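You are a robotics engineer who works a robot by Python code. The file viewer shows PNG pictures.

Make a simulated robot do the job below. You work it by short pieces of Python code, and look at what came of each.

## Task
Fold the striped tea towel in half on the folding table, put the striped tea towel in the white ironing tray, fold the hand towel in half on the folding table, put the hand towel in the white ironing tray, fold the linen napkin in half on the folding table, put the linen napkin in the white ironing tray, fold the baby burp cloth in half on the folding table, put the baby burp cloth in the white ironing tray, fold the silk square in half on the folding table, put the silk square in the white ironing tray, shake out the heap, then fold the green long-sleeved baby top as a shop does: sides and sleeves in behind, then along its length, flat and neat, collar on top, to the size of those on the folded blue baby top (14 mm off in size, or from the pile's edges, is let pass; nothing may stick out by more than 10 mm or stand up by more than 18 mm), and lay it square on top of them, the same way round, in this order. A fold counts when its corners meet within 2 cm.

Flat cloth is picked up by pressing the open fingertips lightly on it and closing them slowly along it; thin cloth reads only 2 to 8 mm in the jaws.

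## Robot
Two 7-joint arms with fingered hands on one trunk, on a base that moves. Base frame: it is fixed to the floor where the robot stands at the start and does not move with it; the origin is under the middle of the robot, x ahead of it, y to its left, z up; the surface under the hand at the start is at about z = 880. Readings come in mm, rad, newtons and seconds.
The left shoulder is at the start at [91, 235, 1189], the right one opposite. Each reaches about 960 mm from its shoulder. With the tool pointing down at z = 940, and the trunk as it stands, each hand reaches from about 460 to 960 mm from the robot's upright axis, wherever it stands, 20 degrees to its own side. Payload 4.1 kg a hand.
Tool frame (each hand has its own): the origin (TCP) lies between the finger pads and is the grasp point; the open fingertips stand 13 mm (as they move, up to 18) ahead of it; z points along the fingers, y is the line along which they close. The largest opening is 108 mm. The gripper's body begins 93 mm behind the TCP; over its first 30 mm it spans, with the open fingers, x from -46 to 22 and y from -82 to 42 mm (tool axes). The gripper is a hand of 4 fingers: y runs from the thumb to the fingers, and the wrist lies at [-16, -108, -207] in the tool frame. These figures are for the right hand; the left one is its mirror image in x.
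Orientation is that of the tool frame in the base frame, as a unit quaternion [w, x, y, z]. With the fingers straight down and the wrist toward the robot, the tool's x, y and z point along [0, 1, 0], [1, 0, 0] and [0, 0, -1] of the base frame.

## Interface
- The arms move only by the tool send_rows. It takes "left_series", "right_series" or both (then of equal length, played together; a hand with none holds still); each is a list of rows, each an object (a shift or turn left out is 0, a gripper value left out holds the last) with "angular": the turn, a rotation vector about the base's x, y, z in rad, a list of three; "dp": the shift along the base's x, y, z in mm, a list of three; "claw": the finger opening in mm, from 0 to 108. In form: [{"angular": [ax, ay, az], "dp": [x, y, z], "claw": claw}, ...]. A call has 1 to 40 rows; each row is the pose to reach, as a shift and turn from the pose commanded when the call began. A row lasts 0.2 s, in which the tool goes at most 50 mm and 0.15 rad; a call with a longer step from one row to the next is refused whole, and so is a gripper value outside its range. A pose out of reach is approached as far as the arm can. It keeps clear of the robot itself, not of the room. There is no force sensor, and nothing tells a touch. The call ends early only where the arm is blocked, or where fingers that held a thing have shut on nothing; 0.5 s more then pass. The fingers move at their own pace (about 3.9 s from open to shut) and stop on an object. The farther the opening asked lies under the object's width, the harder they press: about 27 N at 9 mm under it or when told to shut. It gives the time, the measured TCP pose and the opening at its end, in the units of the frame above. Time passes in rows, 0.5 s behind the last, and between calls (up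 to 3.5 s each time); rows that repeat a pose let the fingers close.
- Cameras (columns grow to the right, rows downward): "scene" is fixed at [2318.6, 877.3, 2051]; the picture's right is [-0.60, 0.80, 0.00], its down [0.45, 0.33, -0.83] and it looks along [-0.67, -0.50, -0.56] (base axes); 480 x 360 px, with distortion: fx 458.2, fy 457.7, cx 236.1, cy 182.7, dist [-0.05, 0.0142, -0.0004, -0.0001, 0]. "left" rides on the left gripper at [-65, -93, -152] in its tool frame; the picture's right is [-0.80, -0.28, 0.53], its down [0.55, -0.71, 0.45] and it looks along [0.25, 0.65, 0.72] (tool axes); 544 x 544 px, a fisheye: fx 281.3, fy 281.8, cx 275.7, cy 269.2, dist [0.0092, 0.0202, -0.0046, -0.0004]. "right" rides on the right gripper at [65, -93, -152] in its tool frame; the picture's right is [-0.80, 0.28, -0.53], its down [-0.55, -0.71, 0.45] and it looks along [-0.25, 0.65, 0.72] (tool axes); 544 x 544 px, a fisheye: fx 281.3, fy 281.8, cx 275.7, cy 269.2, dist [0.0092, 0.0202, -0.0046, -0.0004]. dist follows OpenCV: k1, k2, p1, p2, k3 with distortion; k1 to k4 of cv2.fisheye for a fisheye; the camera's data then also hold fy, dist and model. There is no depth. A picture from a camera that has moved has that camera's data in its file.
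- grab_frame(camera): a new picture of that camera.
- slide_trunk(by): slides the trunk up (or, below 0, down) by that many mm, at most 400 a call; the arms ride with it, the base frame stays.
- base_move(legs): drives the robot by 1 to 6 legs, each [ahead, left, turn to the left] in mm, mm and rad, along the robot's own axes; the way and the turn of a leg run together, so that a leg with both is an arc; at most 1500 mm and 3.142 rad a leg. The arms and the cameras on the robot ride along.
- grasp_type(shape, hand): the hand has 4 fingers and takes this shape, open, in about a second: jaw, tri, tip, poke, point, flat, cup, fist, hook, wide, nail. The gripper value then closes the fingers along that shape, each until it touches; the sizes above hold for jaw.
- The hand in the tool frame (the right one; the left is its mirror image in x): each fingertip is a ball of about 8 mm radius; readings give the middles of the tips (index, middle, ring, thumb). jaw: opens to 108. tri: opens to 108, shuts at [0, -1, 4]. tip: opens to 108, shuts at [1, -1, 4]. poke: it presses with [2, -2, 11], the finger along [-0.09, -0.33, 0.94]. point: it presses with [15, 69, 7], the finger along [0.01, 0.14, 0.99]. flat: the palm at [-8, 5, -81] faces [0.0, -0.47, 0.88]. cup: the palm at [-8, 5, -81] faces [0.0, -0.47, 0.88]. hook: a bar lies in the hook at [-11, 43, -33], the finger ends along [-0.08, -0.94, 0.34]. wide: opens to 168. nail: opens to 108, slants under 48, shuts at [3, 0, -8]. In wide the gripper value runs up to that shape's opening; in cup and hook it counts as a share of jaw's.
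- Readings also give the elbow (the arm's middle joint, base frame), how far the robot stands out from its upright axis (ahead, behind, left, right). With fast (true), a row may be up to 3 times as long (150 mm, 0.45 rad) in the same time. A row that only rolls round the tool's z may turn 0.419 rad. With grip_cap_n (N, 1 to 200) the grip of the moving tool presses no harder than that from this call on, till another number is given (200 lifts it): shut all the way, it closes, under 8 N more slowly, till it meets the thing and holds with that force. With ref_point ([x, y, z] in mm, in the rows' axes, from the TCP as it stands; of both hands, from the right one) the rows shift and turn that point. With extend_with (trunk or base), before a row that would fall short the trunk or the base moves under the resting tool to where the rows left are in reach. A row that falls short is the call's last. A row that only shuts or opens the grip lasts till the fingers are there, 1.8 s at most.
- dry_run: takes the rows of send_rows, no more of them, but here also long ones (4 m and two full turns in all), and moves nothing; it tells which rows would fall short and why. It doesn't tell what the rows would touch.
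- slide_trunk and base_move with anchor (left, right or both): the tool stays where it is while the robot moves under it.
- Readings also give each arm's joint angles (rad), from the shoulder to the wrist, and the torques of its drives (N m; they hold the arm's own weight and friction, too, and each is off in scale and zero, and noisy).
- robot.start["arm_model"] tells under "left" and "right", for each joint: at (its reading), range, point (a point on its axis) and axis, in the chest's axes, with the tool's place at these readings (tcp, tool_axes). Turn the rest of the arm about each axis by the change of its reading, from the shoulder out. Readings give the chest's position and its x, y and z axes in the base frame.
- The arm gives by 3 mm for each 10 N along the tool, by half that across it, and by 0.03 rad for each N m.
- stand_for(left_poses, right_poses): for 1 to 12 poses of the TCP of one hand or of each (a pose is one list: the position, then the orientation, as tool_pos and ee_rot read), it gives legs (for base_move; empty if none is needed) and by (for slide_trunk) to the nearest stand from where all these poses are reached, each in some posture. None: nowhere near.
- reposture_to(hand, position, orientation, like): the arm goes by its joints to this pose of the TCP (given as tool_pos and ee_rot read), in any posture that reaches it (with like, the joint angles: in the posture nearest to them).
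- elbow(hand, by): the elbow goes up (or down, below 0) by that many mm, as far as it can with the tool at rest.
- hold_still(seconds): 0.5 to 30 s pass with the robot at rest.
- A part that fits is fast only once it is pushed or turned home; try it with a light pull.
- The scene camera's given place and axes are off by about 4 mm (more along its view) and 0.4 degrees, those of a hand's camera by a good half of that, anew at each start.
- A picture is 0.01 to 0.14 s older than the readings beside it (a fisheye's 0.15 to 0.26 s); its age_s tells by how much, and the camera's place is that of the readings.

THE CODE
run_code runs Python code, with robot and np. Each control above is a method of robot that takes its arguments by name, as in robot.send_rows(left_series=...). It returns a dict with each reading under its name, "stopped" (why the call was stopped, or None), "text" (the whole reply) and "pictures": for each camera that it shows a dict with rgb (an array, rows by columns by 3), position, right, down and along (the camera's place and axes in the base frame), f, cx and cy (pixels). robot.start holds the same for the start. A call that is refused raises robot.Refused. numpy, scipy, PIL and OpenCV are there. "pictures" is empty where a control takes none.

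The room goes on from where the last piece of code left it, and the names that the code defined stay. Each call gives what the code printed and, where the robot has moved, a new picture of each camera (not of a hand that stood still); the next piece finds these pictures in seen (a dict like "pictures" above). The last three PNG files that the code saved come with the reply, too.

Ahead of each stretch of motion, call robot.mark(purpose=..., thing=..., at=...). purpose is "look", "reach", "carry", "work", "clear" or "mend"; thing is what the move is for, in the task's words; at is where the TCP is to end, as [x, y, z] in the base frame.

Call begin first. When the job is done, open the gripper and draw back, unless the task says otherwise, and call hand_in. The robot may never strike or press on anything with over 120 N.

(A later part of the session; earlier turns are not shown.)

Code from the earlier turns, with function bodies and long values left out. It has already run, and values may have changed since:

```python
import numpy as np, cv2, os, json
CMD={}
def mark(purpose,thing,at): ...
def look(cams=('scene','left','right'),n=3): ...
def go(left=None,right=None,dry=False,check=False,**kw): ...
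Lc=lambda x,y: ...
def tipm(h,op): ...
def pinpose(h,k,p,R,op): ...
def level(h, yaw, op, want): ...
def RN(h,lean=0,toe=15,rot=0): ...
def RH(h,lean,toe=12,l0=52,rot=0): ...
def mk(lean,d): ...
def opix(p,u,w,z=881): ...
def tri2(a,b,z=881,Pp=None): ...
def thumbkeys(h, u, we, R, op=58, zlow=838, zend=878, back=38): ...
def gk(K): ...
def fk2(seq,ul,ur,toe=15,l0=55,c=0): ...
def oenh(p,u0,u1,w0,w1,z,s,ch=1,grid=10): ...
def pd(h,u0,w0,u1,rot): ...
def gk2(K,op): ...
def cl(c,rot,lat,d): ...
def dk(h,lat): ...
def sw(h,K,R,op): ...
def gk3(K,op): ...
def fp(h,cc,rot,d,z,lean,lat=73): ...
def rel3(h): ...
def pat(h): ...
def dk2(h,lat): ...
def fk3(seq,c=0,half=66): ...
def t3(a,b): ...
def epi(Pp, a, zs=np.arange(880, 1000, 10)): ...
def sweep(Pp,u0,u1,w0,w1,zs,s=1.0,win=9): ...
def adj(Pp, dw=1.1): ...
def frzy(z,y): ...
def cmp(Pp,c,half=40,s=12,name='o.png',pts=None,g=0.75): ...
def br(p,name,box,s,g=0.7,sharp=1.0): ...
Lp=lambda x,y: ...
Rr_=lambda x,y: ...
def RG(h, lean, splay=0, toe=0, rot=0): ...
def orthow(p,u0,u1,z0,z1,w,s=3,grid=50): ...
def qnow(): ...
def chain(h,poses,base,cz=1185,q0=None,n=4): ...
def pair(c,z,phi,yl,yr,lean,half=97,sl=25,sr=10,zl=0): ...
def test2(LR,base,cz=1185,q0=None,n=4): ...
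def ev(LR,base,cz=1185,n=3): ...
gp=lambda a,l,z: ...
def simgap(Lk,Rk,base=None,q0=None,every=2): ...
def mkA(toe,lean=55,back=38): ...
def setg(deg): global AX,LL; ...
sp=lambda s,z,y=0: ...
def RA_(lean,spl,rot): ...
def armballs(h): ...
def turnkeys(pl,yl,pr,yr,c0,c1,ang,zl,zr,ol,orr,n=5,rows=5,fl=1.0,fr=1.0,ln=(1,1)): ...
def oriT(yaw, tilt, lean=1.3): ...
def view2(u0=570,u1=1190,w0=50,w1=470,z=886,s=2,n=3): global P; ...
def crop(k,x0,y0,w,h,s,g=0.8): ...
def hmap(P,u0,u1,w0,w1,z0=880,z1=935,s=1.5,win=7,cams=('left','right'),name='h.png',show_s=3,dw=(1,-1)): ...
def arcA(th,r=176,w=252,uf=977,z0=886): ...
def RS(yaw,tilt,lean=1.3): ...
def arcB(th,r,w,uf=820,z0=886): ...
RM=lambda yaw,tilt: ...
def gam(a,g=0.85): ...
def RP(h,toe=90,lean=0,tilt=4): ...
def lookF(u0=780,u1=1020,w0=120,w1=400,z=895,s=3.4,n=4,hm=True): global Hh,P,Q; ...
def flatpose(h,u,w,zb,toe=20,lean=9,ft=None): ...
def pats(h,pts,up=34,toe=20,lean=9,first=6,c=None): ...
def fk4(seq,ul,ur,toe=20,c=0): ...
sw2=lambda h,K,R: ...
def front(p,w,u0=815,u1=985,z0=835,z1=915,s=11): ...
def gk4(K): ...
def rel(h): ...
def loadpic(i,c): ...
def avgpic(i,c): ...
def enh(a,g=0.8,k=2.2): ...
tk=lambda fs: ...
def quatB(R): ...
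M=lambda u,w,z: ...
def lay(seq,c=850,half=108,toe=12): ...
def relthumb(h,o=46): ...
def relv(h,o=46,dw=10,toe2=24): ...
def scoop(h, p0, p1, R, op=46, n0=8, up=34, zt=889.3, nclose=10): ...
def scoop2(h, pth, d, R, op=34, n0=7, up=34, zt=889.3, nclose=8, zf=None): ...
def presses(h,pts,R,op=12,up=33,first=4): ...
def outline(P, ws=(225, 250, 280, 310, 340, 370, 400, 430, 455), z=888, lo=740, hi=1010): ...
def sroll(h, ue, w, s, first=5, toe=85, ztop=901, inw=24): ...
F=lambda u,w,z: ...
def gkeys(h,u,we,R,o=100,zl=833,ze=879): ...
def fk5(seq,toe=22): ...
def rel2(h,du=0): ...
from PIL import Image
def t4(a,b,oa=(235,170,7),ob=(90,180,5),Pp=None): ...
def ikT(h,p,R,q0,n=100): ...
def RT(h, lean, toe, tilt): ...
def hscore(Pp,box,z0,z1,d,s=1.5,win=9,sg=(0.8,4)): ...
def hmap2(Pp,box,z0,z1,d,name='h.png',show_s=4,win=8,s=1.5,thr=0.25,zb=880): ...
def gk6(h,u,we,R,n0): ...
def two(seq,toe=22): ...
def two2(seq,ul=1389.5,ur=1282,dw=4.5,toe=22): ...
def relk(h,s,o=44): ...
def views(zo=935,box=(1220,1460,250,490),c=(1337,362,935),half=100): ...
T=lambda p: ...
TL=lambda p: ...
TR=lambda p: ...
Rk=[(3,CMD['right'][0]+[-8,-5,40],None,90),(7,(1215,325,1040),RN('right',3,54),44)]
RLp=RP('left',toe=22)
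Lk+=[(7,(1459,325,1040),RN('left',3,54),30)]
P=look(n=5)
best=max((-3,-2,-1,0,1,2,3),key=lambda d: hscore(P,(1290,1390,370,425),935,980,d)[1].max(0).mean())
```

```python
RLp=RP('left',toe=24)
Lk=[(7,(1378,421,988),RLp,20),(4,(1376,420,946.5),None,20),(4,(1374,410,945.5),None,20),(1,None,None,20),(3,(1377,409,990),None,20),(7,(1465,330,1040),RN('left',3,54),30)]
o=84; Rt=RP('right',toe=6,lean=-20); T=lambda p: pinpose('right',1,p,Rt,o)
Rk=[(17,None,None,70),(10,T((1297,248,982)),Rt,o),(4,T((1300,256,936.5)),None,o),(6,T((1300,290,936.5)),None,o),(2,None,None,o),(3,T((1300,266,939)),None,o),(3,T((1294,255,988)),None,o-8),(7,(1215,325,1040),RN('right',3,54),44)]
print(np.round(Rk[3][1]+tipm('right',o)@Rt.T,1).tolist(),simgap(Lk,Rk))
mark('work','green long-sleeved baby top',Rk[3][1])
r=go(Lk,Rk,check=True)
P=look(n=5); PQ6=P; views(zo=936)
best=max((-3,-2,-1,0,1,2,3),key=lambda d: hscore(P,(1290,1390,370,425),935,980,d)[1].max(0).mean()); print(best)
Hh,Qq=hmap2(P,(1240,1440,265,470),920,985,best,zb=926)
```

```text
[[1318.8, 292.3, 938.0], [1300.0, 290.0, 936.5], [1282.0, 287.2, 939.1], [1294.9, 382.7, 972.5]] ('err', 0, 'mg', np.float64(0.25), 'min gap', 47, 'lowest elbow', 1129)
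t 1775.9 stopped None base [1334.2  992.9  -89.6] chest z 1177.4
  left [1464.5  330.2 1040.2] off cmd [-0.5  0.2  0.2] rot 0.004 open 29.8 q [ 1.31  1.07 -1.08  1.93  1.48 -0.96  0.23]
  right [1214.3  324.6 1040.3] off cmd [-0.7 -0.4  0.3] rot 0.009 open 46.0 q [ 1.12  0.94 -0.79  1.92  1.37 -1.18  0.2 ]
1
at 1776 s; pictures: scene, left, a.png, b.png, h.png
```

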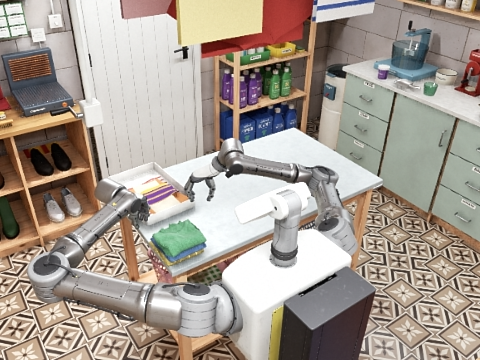

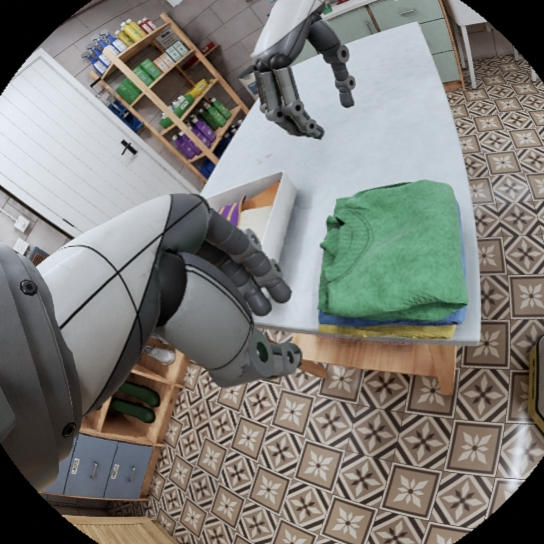

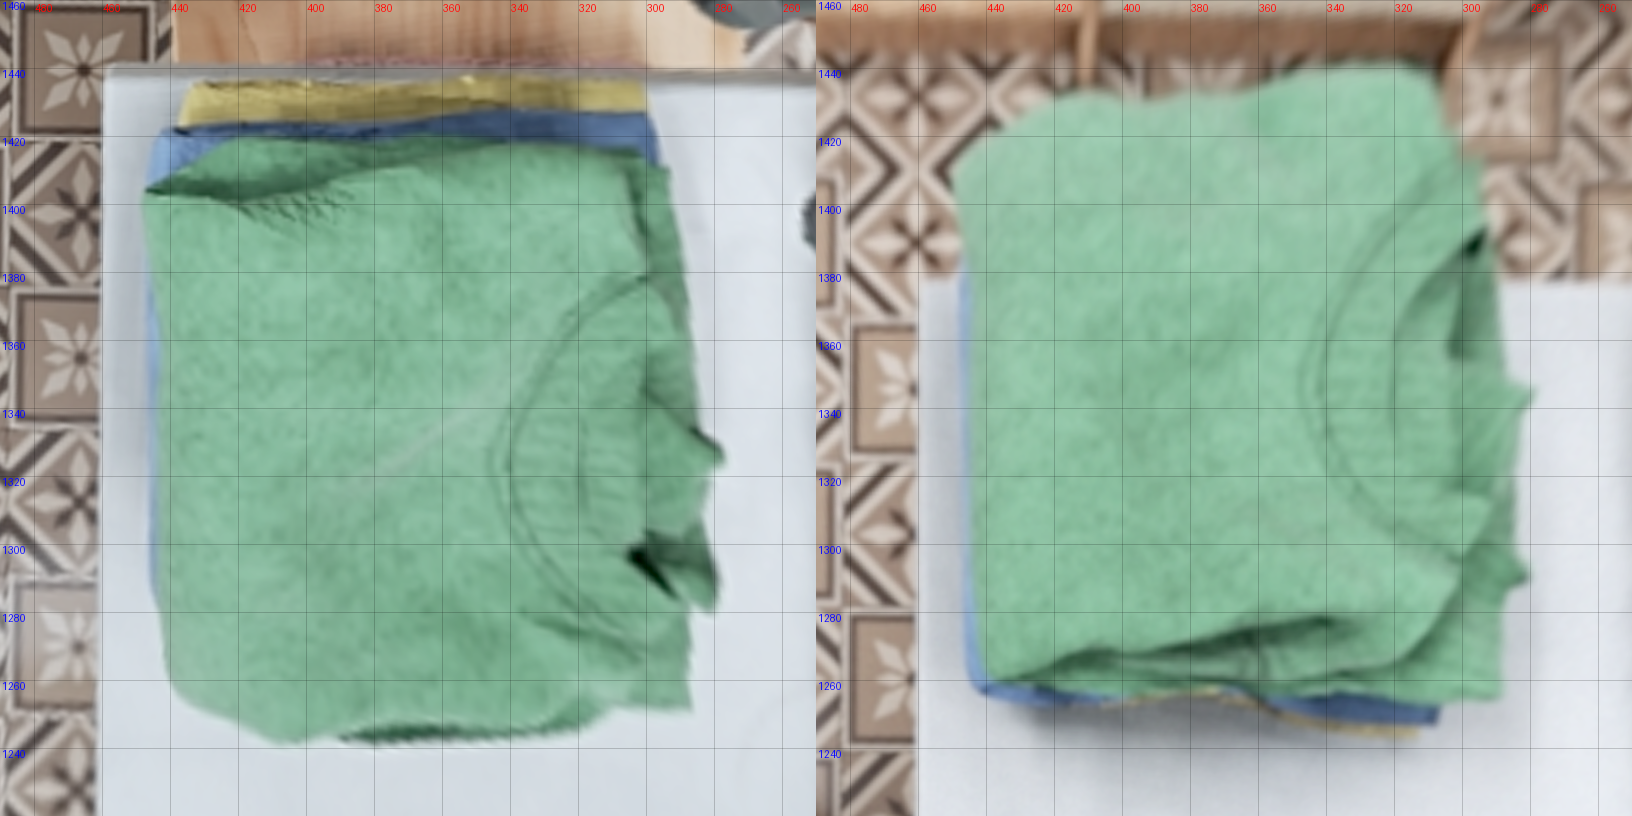

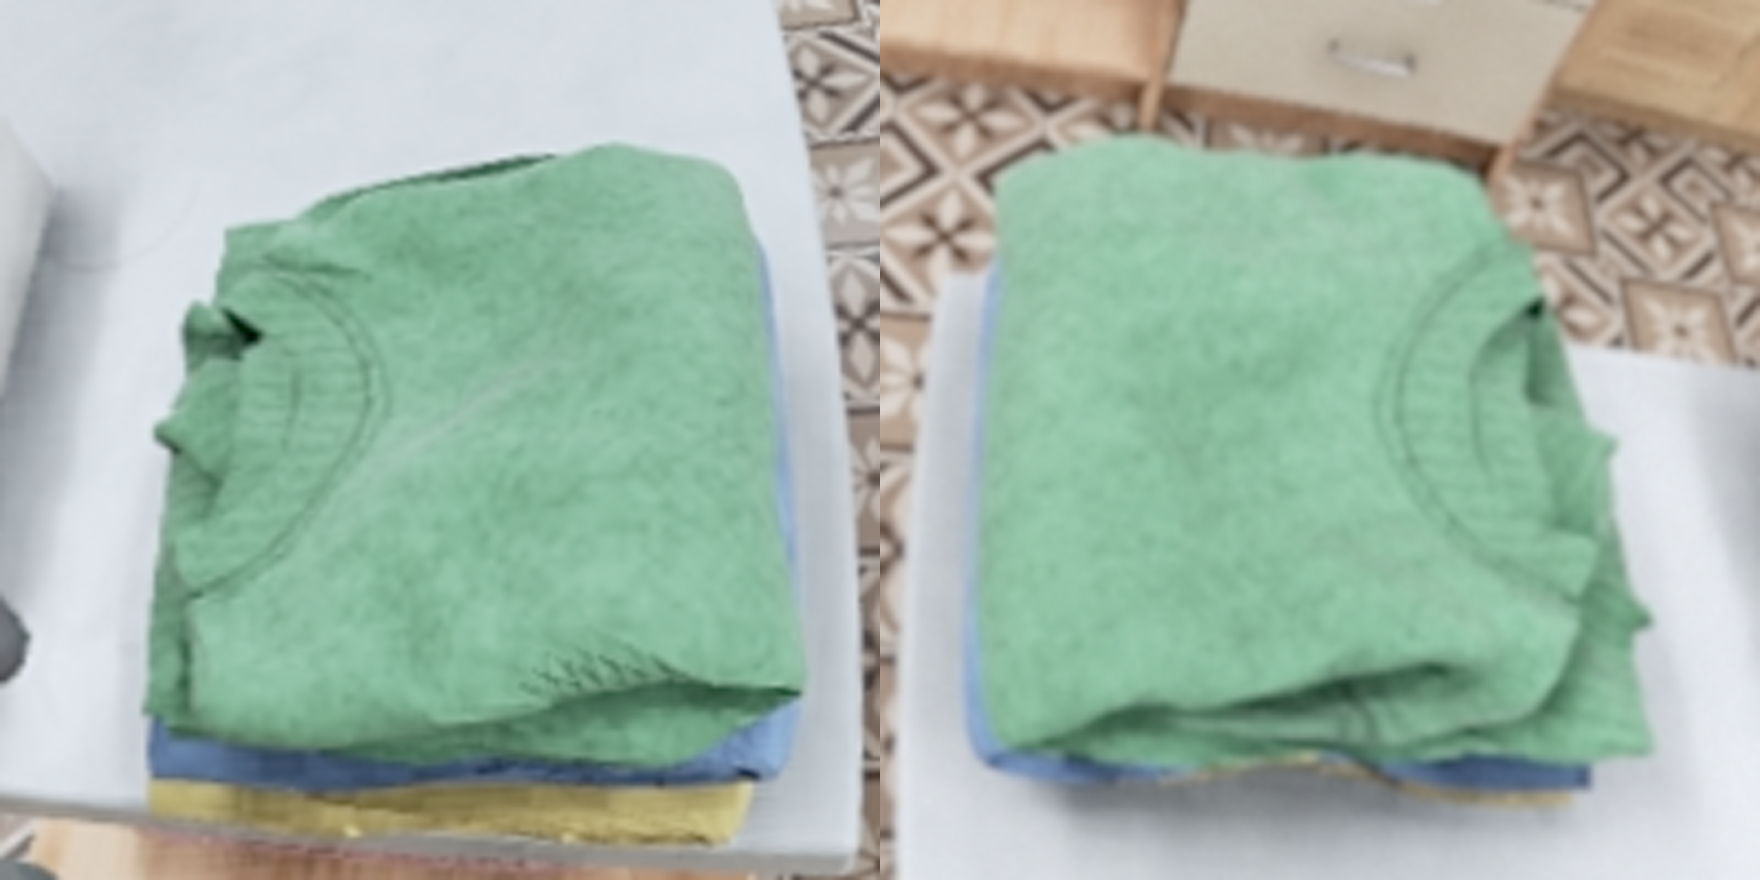

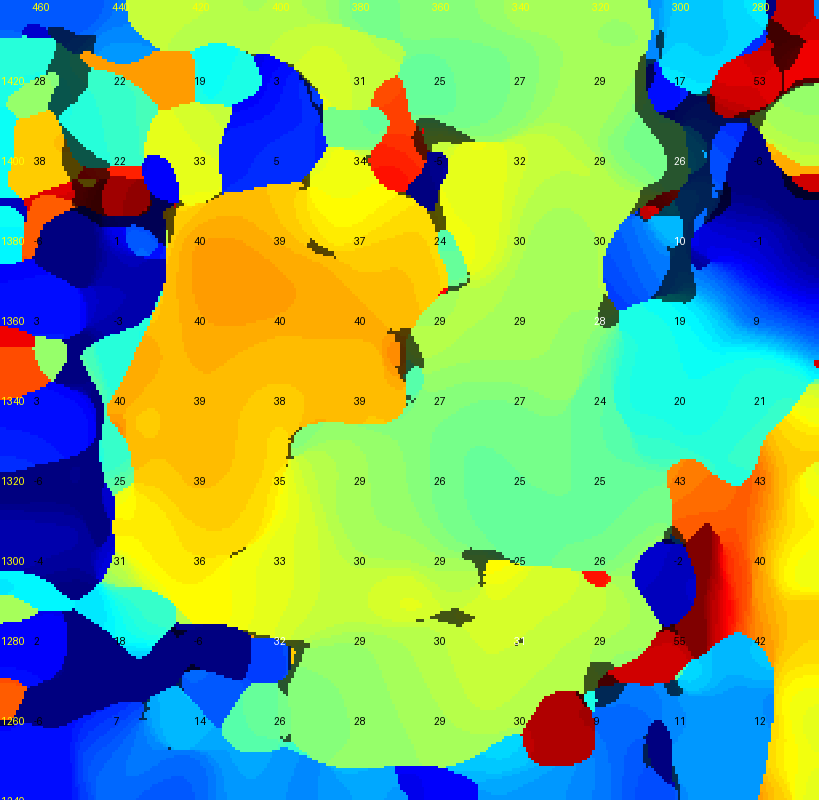

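```python
cmp(P,(1337,362,935),half=100,s=4.4,name='b.png',g=0.7)
for n,a,b in (('A hem',(227,230),(1654,752)),('flap corner',(192,305),(1650,627)),('cuff tip',(155,432),(1617,440)),('B hem',(145,712),(1530,248)),('B crease',(802,692),(997,182)),('A crease',(735,175),(1005,742))): print(n,t3(a,b))
m=Hh[int((1440-1410)*1.5):int((1440-1262)*1.5),int((470-432)*1.5):int((470-312)*1.5)]; q=Qq[int((1440-1410)*1.5):int((1440-1262)*1.5),int((470-432)*1.5):int((470-312)*1.5)]
v=m[(q>0.35)&(m>945)&(m<972)]-926; print('top height percentiles',np.percentile(v,[10,50,90,99]))
Lk=[(8,(1535,400,1100),RN('left',5,50),100)]; Rk=[(8,(1140,400,1100),RN('right',5,50),100)]
print(simgap(Lk,Rk))
mark('clear','green long-sleeved baby top',(1535,400,1100))
r=go(Lk+[(3,None,None,100)],Rk+[(3,None,None,100)],check=True)
P=look(n=4)
Image.fromarray(crop('scene',95,150,130,130,7)).save('a.png')
Image.fromarray(np.hstack([gam(P['left']['rgb'],0.8),gam(P['right']['rgb'],0.8)])).resize((1632,816),Image.BICUBIC).save('c.png')
```

```text
A hem (array([1254.,  289.,  938.]), 0.5)
flap corner (array([1285.8,  284.2,  941.4]), 0.4)
cuff tip (array([1335.9,  286.4,  949.2]), 0.3)
B hem (array([1410.7,  294.9,  937.1]), 0.3)
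B crease (array([1405.2,  448.3,  939.7]), 1.0)
A crease (array([1260.5,  439.3,  937.2]), 1.4)
top height percentiles [26. 31. 39. 41.]
('err', 0, 'mg', np.float64(0.34), 'min gap', 181, 'lowest elbow', 1142)
t 1778.4 stopped None base [1334.1  992.8  -89.6] chest z 1177.4
  left [1534.7  400.  1099.8] off cmd [-0.3  0.  -0.2] rot 0.005 open 98.7 q [ 1.28  1.36 -0.96  2.17  1.61 -0.96  0.28]
  right [1139.9  400.  1100.3] off cmd [-0.1 -0.   0.3] rot 0.005 open 99.9 q [ 1.04  1.23 -0.62  2.17  1.52 -1.19  0.3 ]
at 1778 s; pictures: scene, right, left, b.png, a.png, c.png
```

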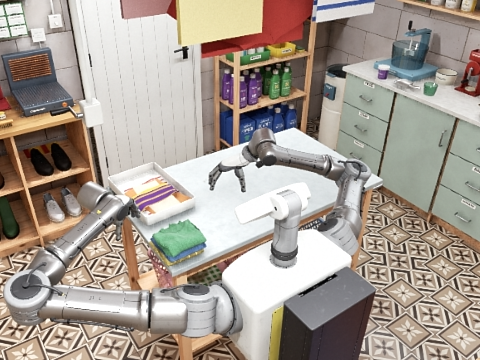

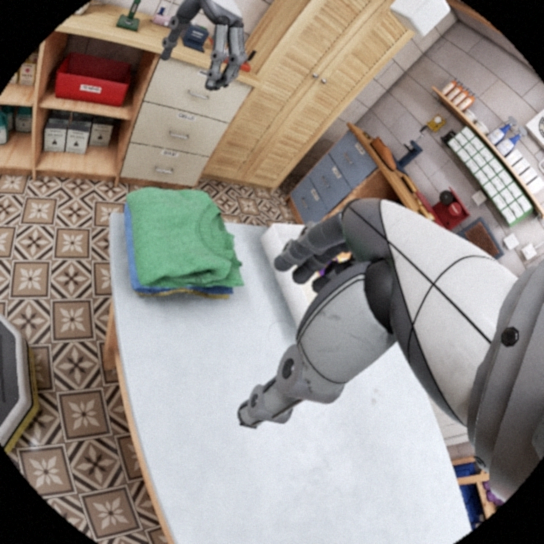

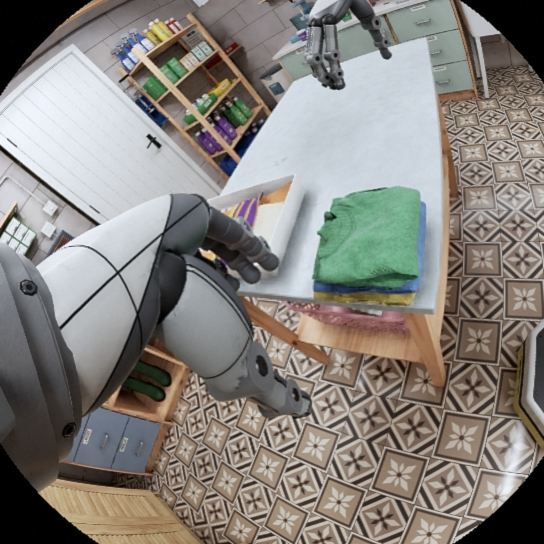

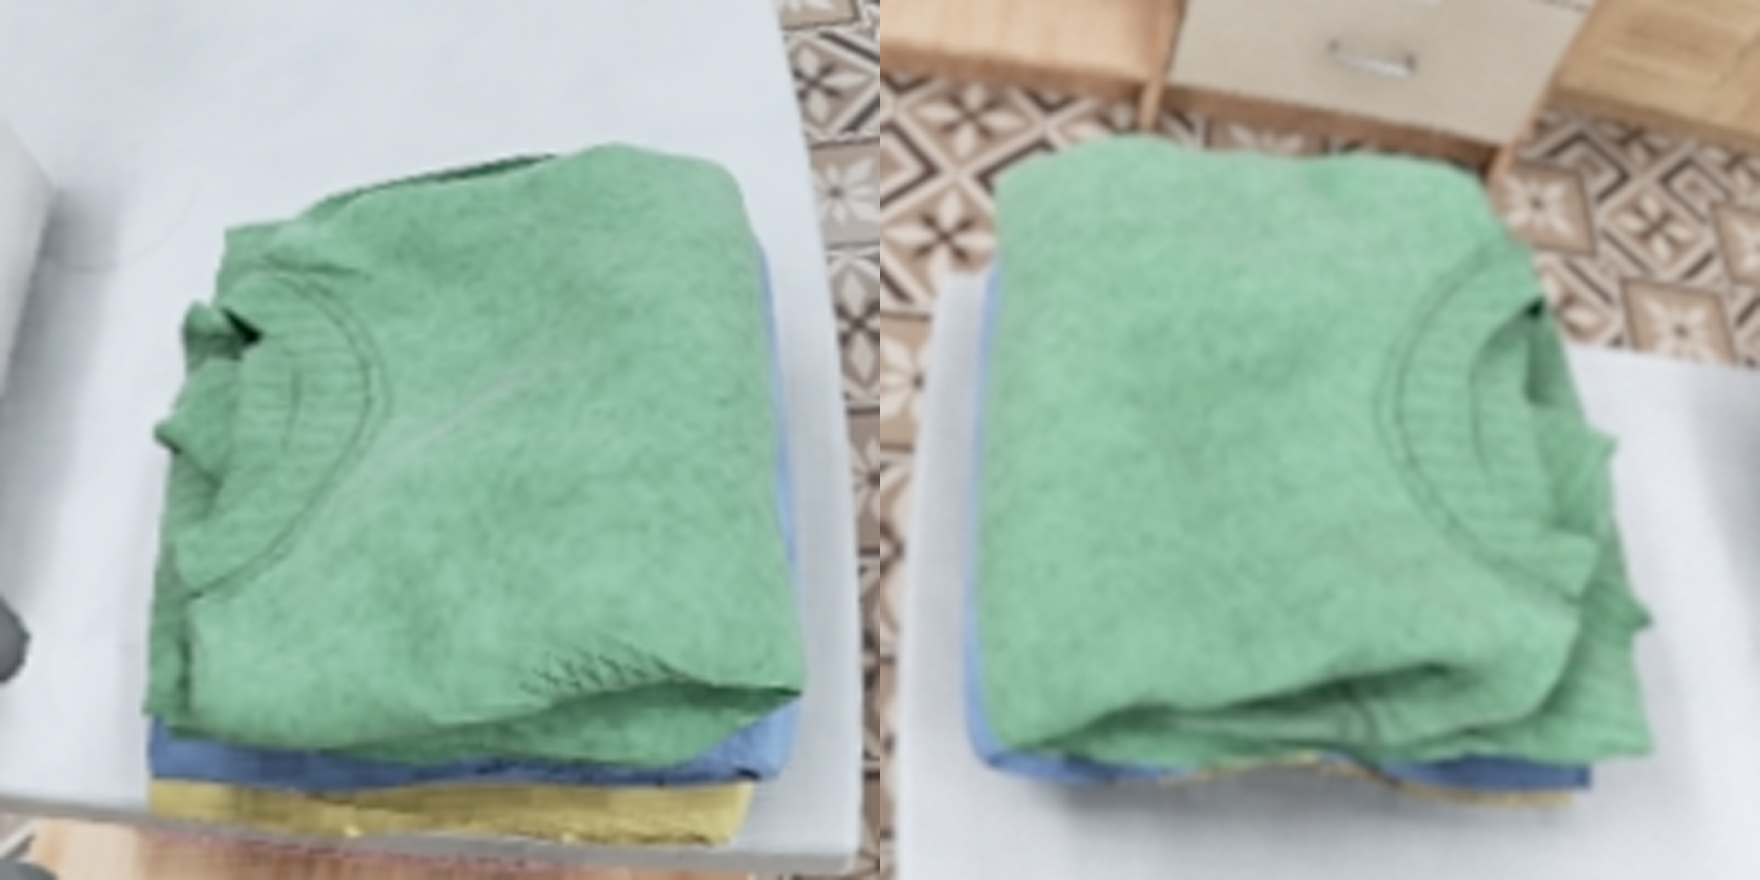

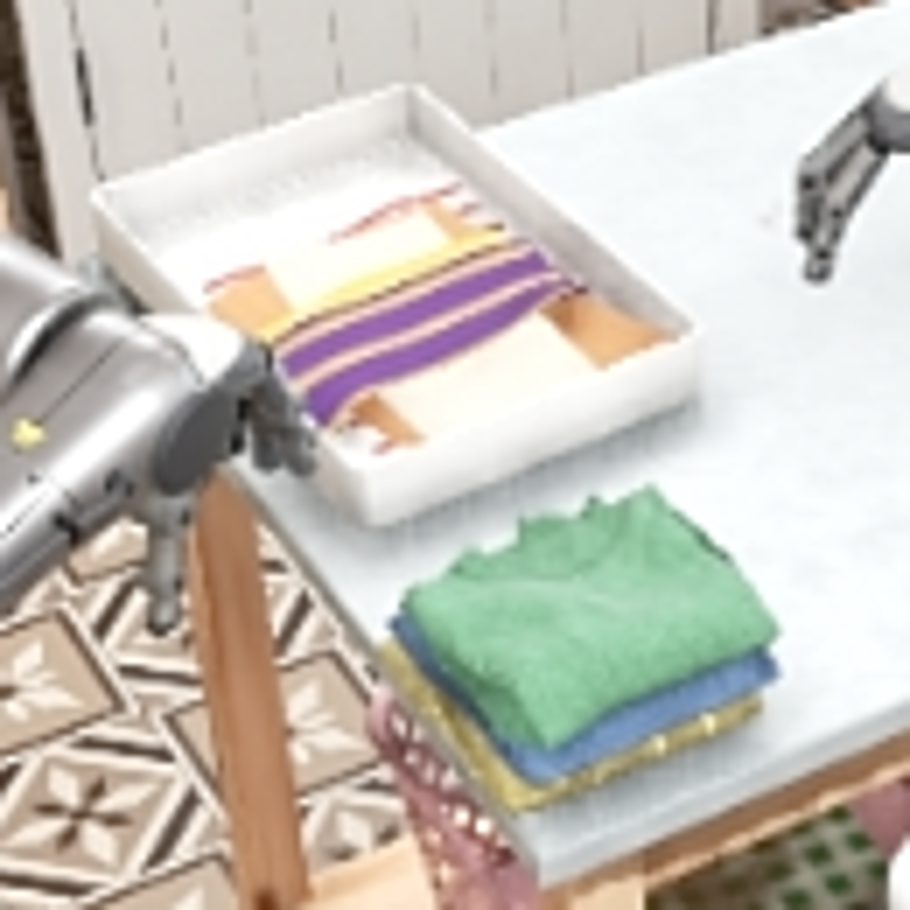

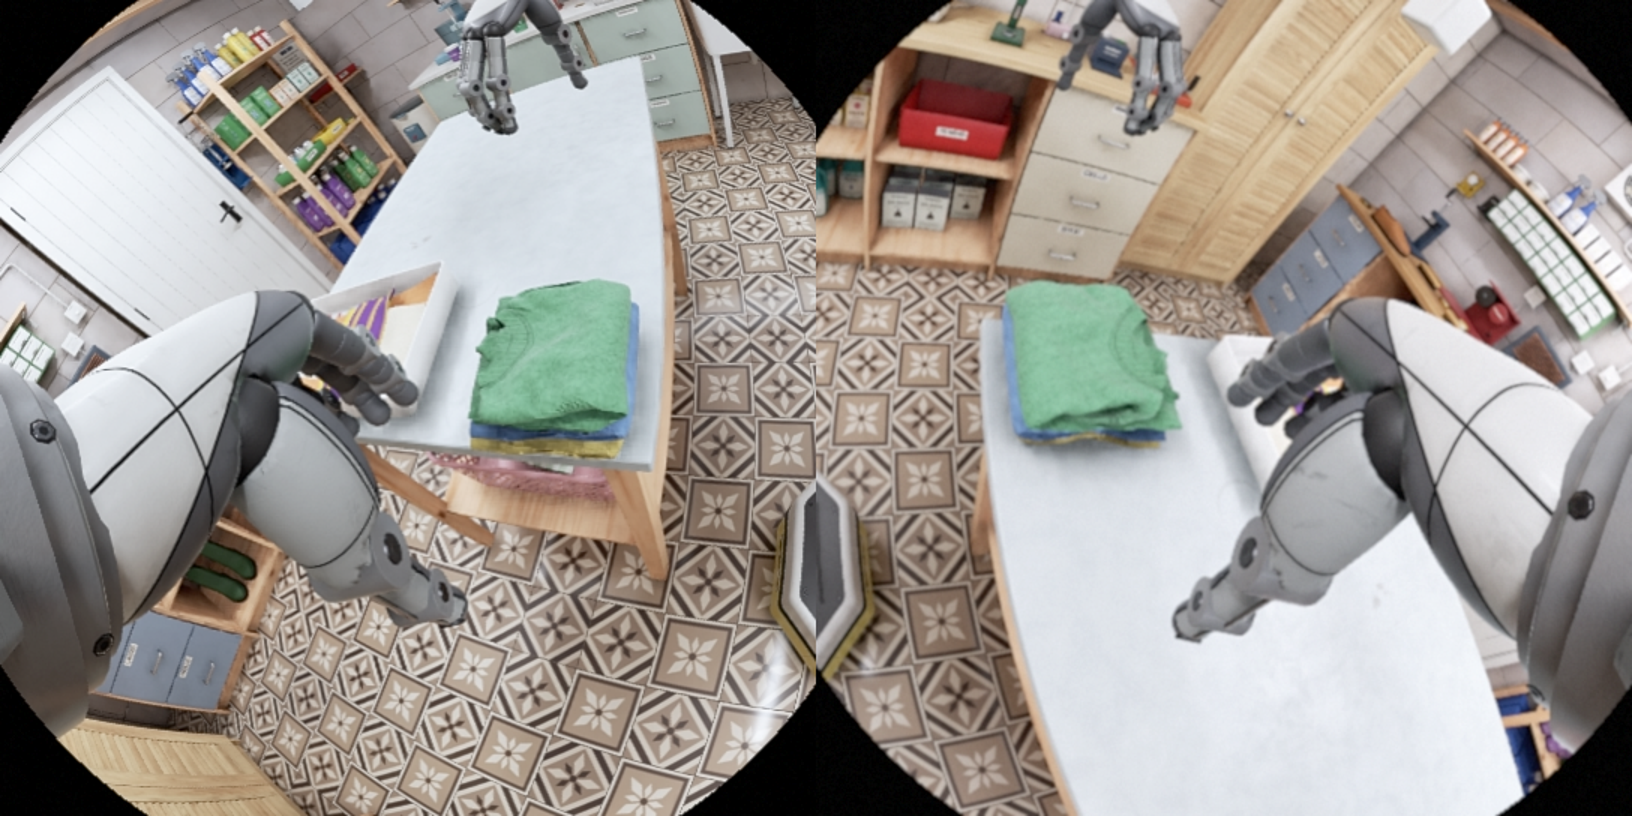

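```python
from PIL import Image
out = {}
for cam in ["scene", "left", "right"]:
    r = robot.grab_frame(camera=cam)
    p = r["pictures"][cam]
    im = Image.fromarray(np.asarray(p["rgb"]).astype("uint8"))
    k = 3 if cam == "scene" else 2
    im.resize((im.width*k, im.height*k), Image.LANCZOS).save(f"final_{cam}.png")
print(r["text"][:1500])
```

```text
taken
at 1778 s; pictures: final_scene.png, final_left.png, final_right.png
```

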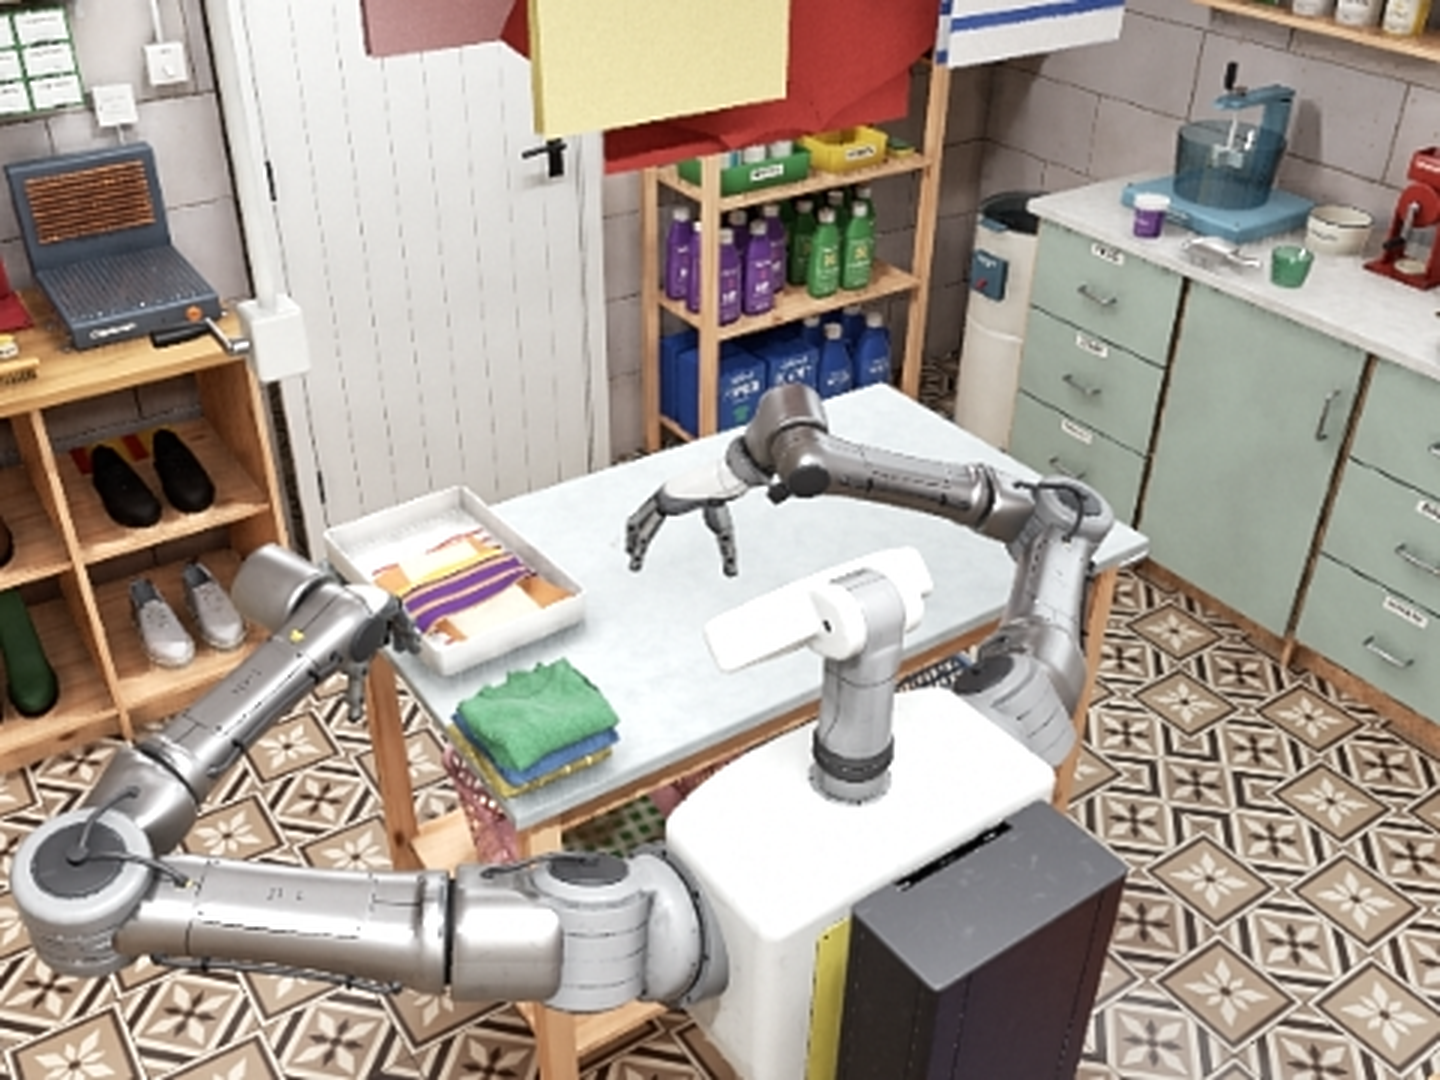

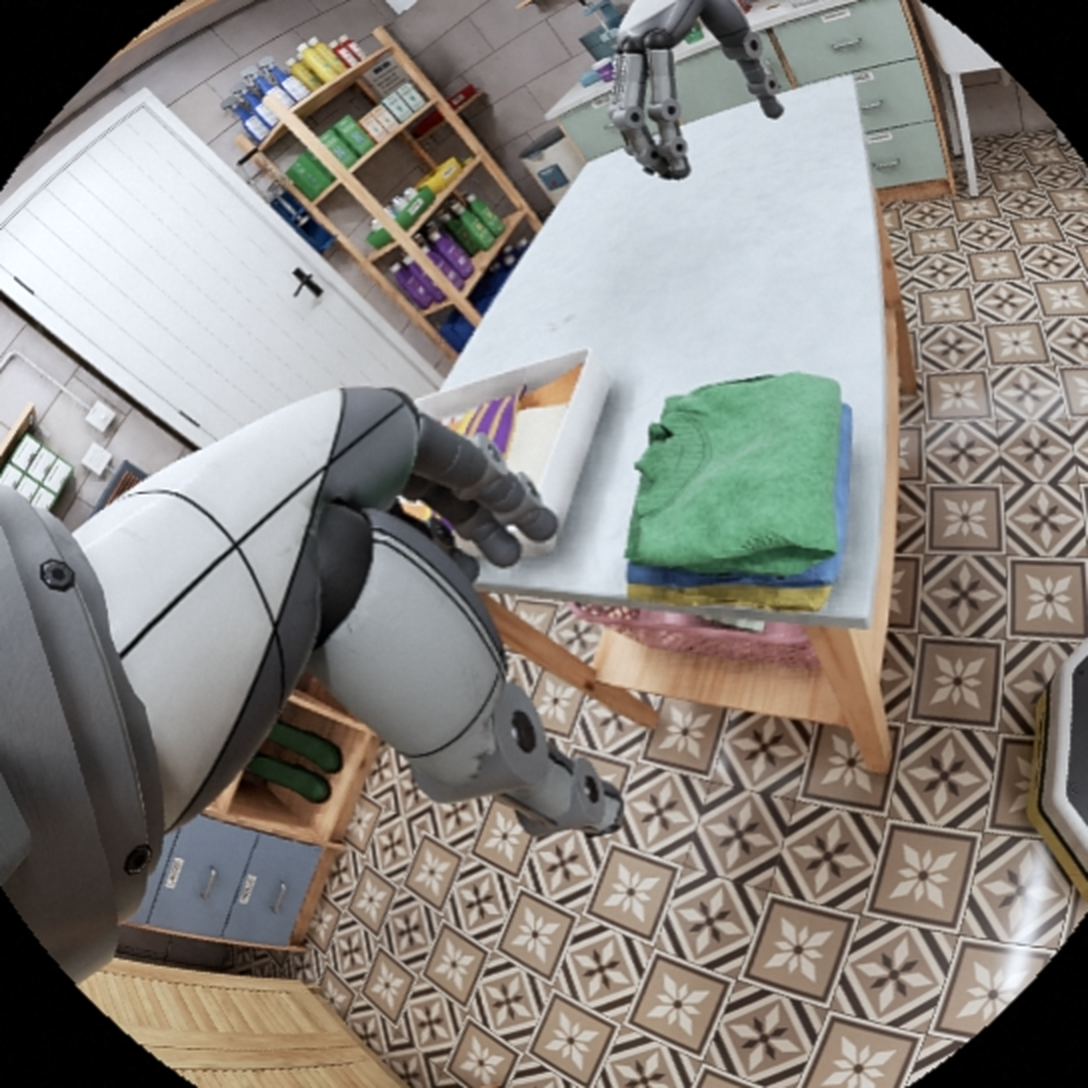

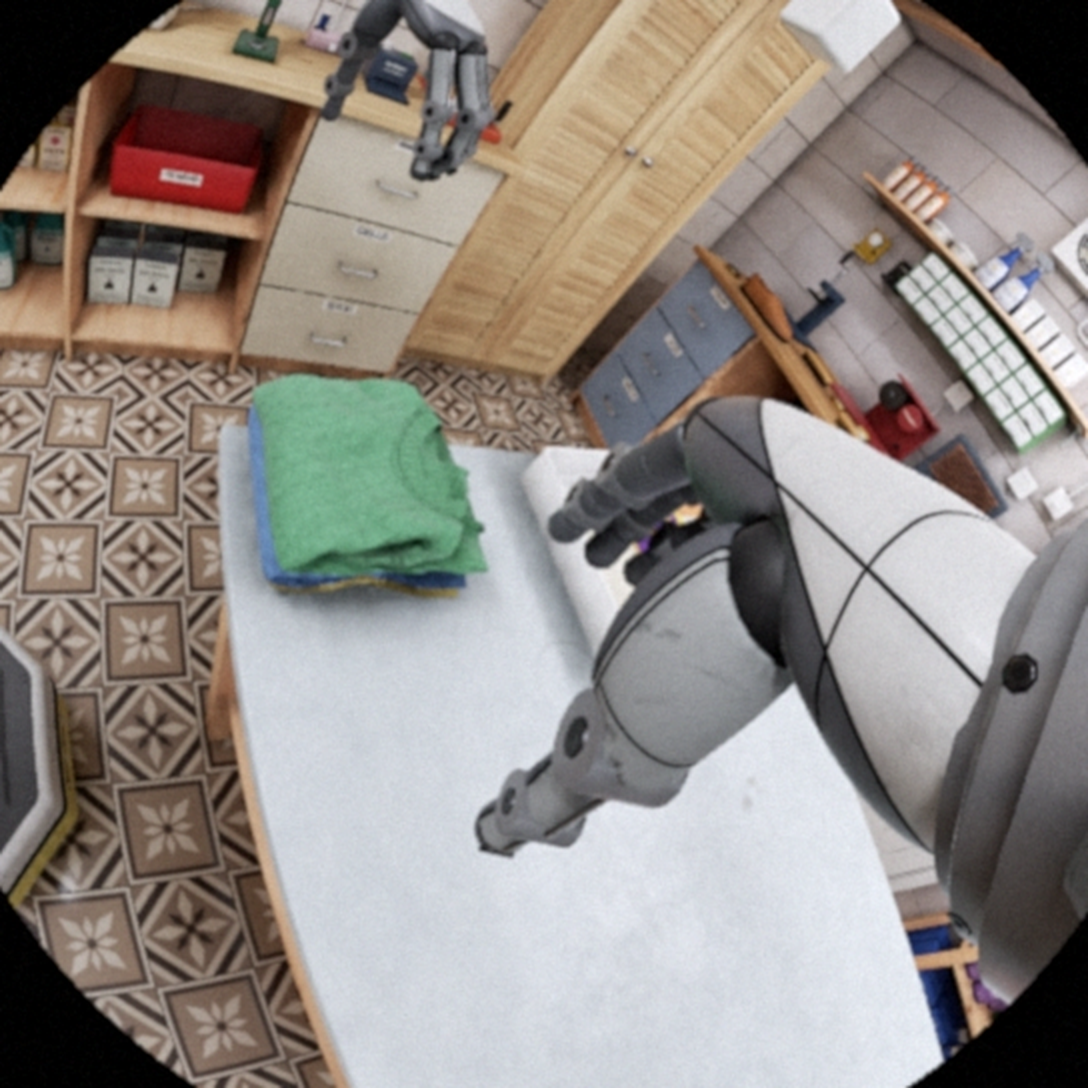

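Request:
hand_in()

```text
Handed in.
```

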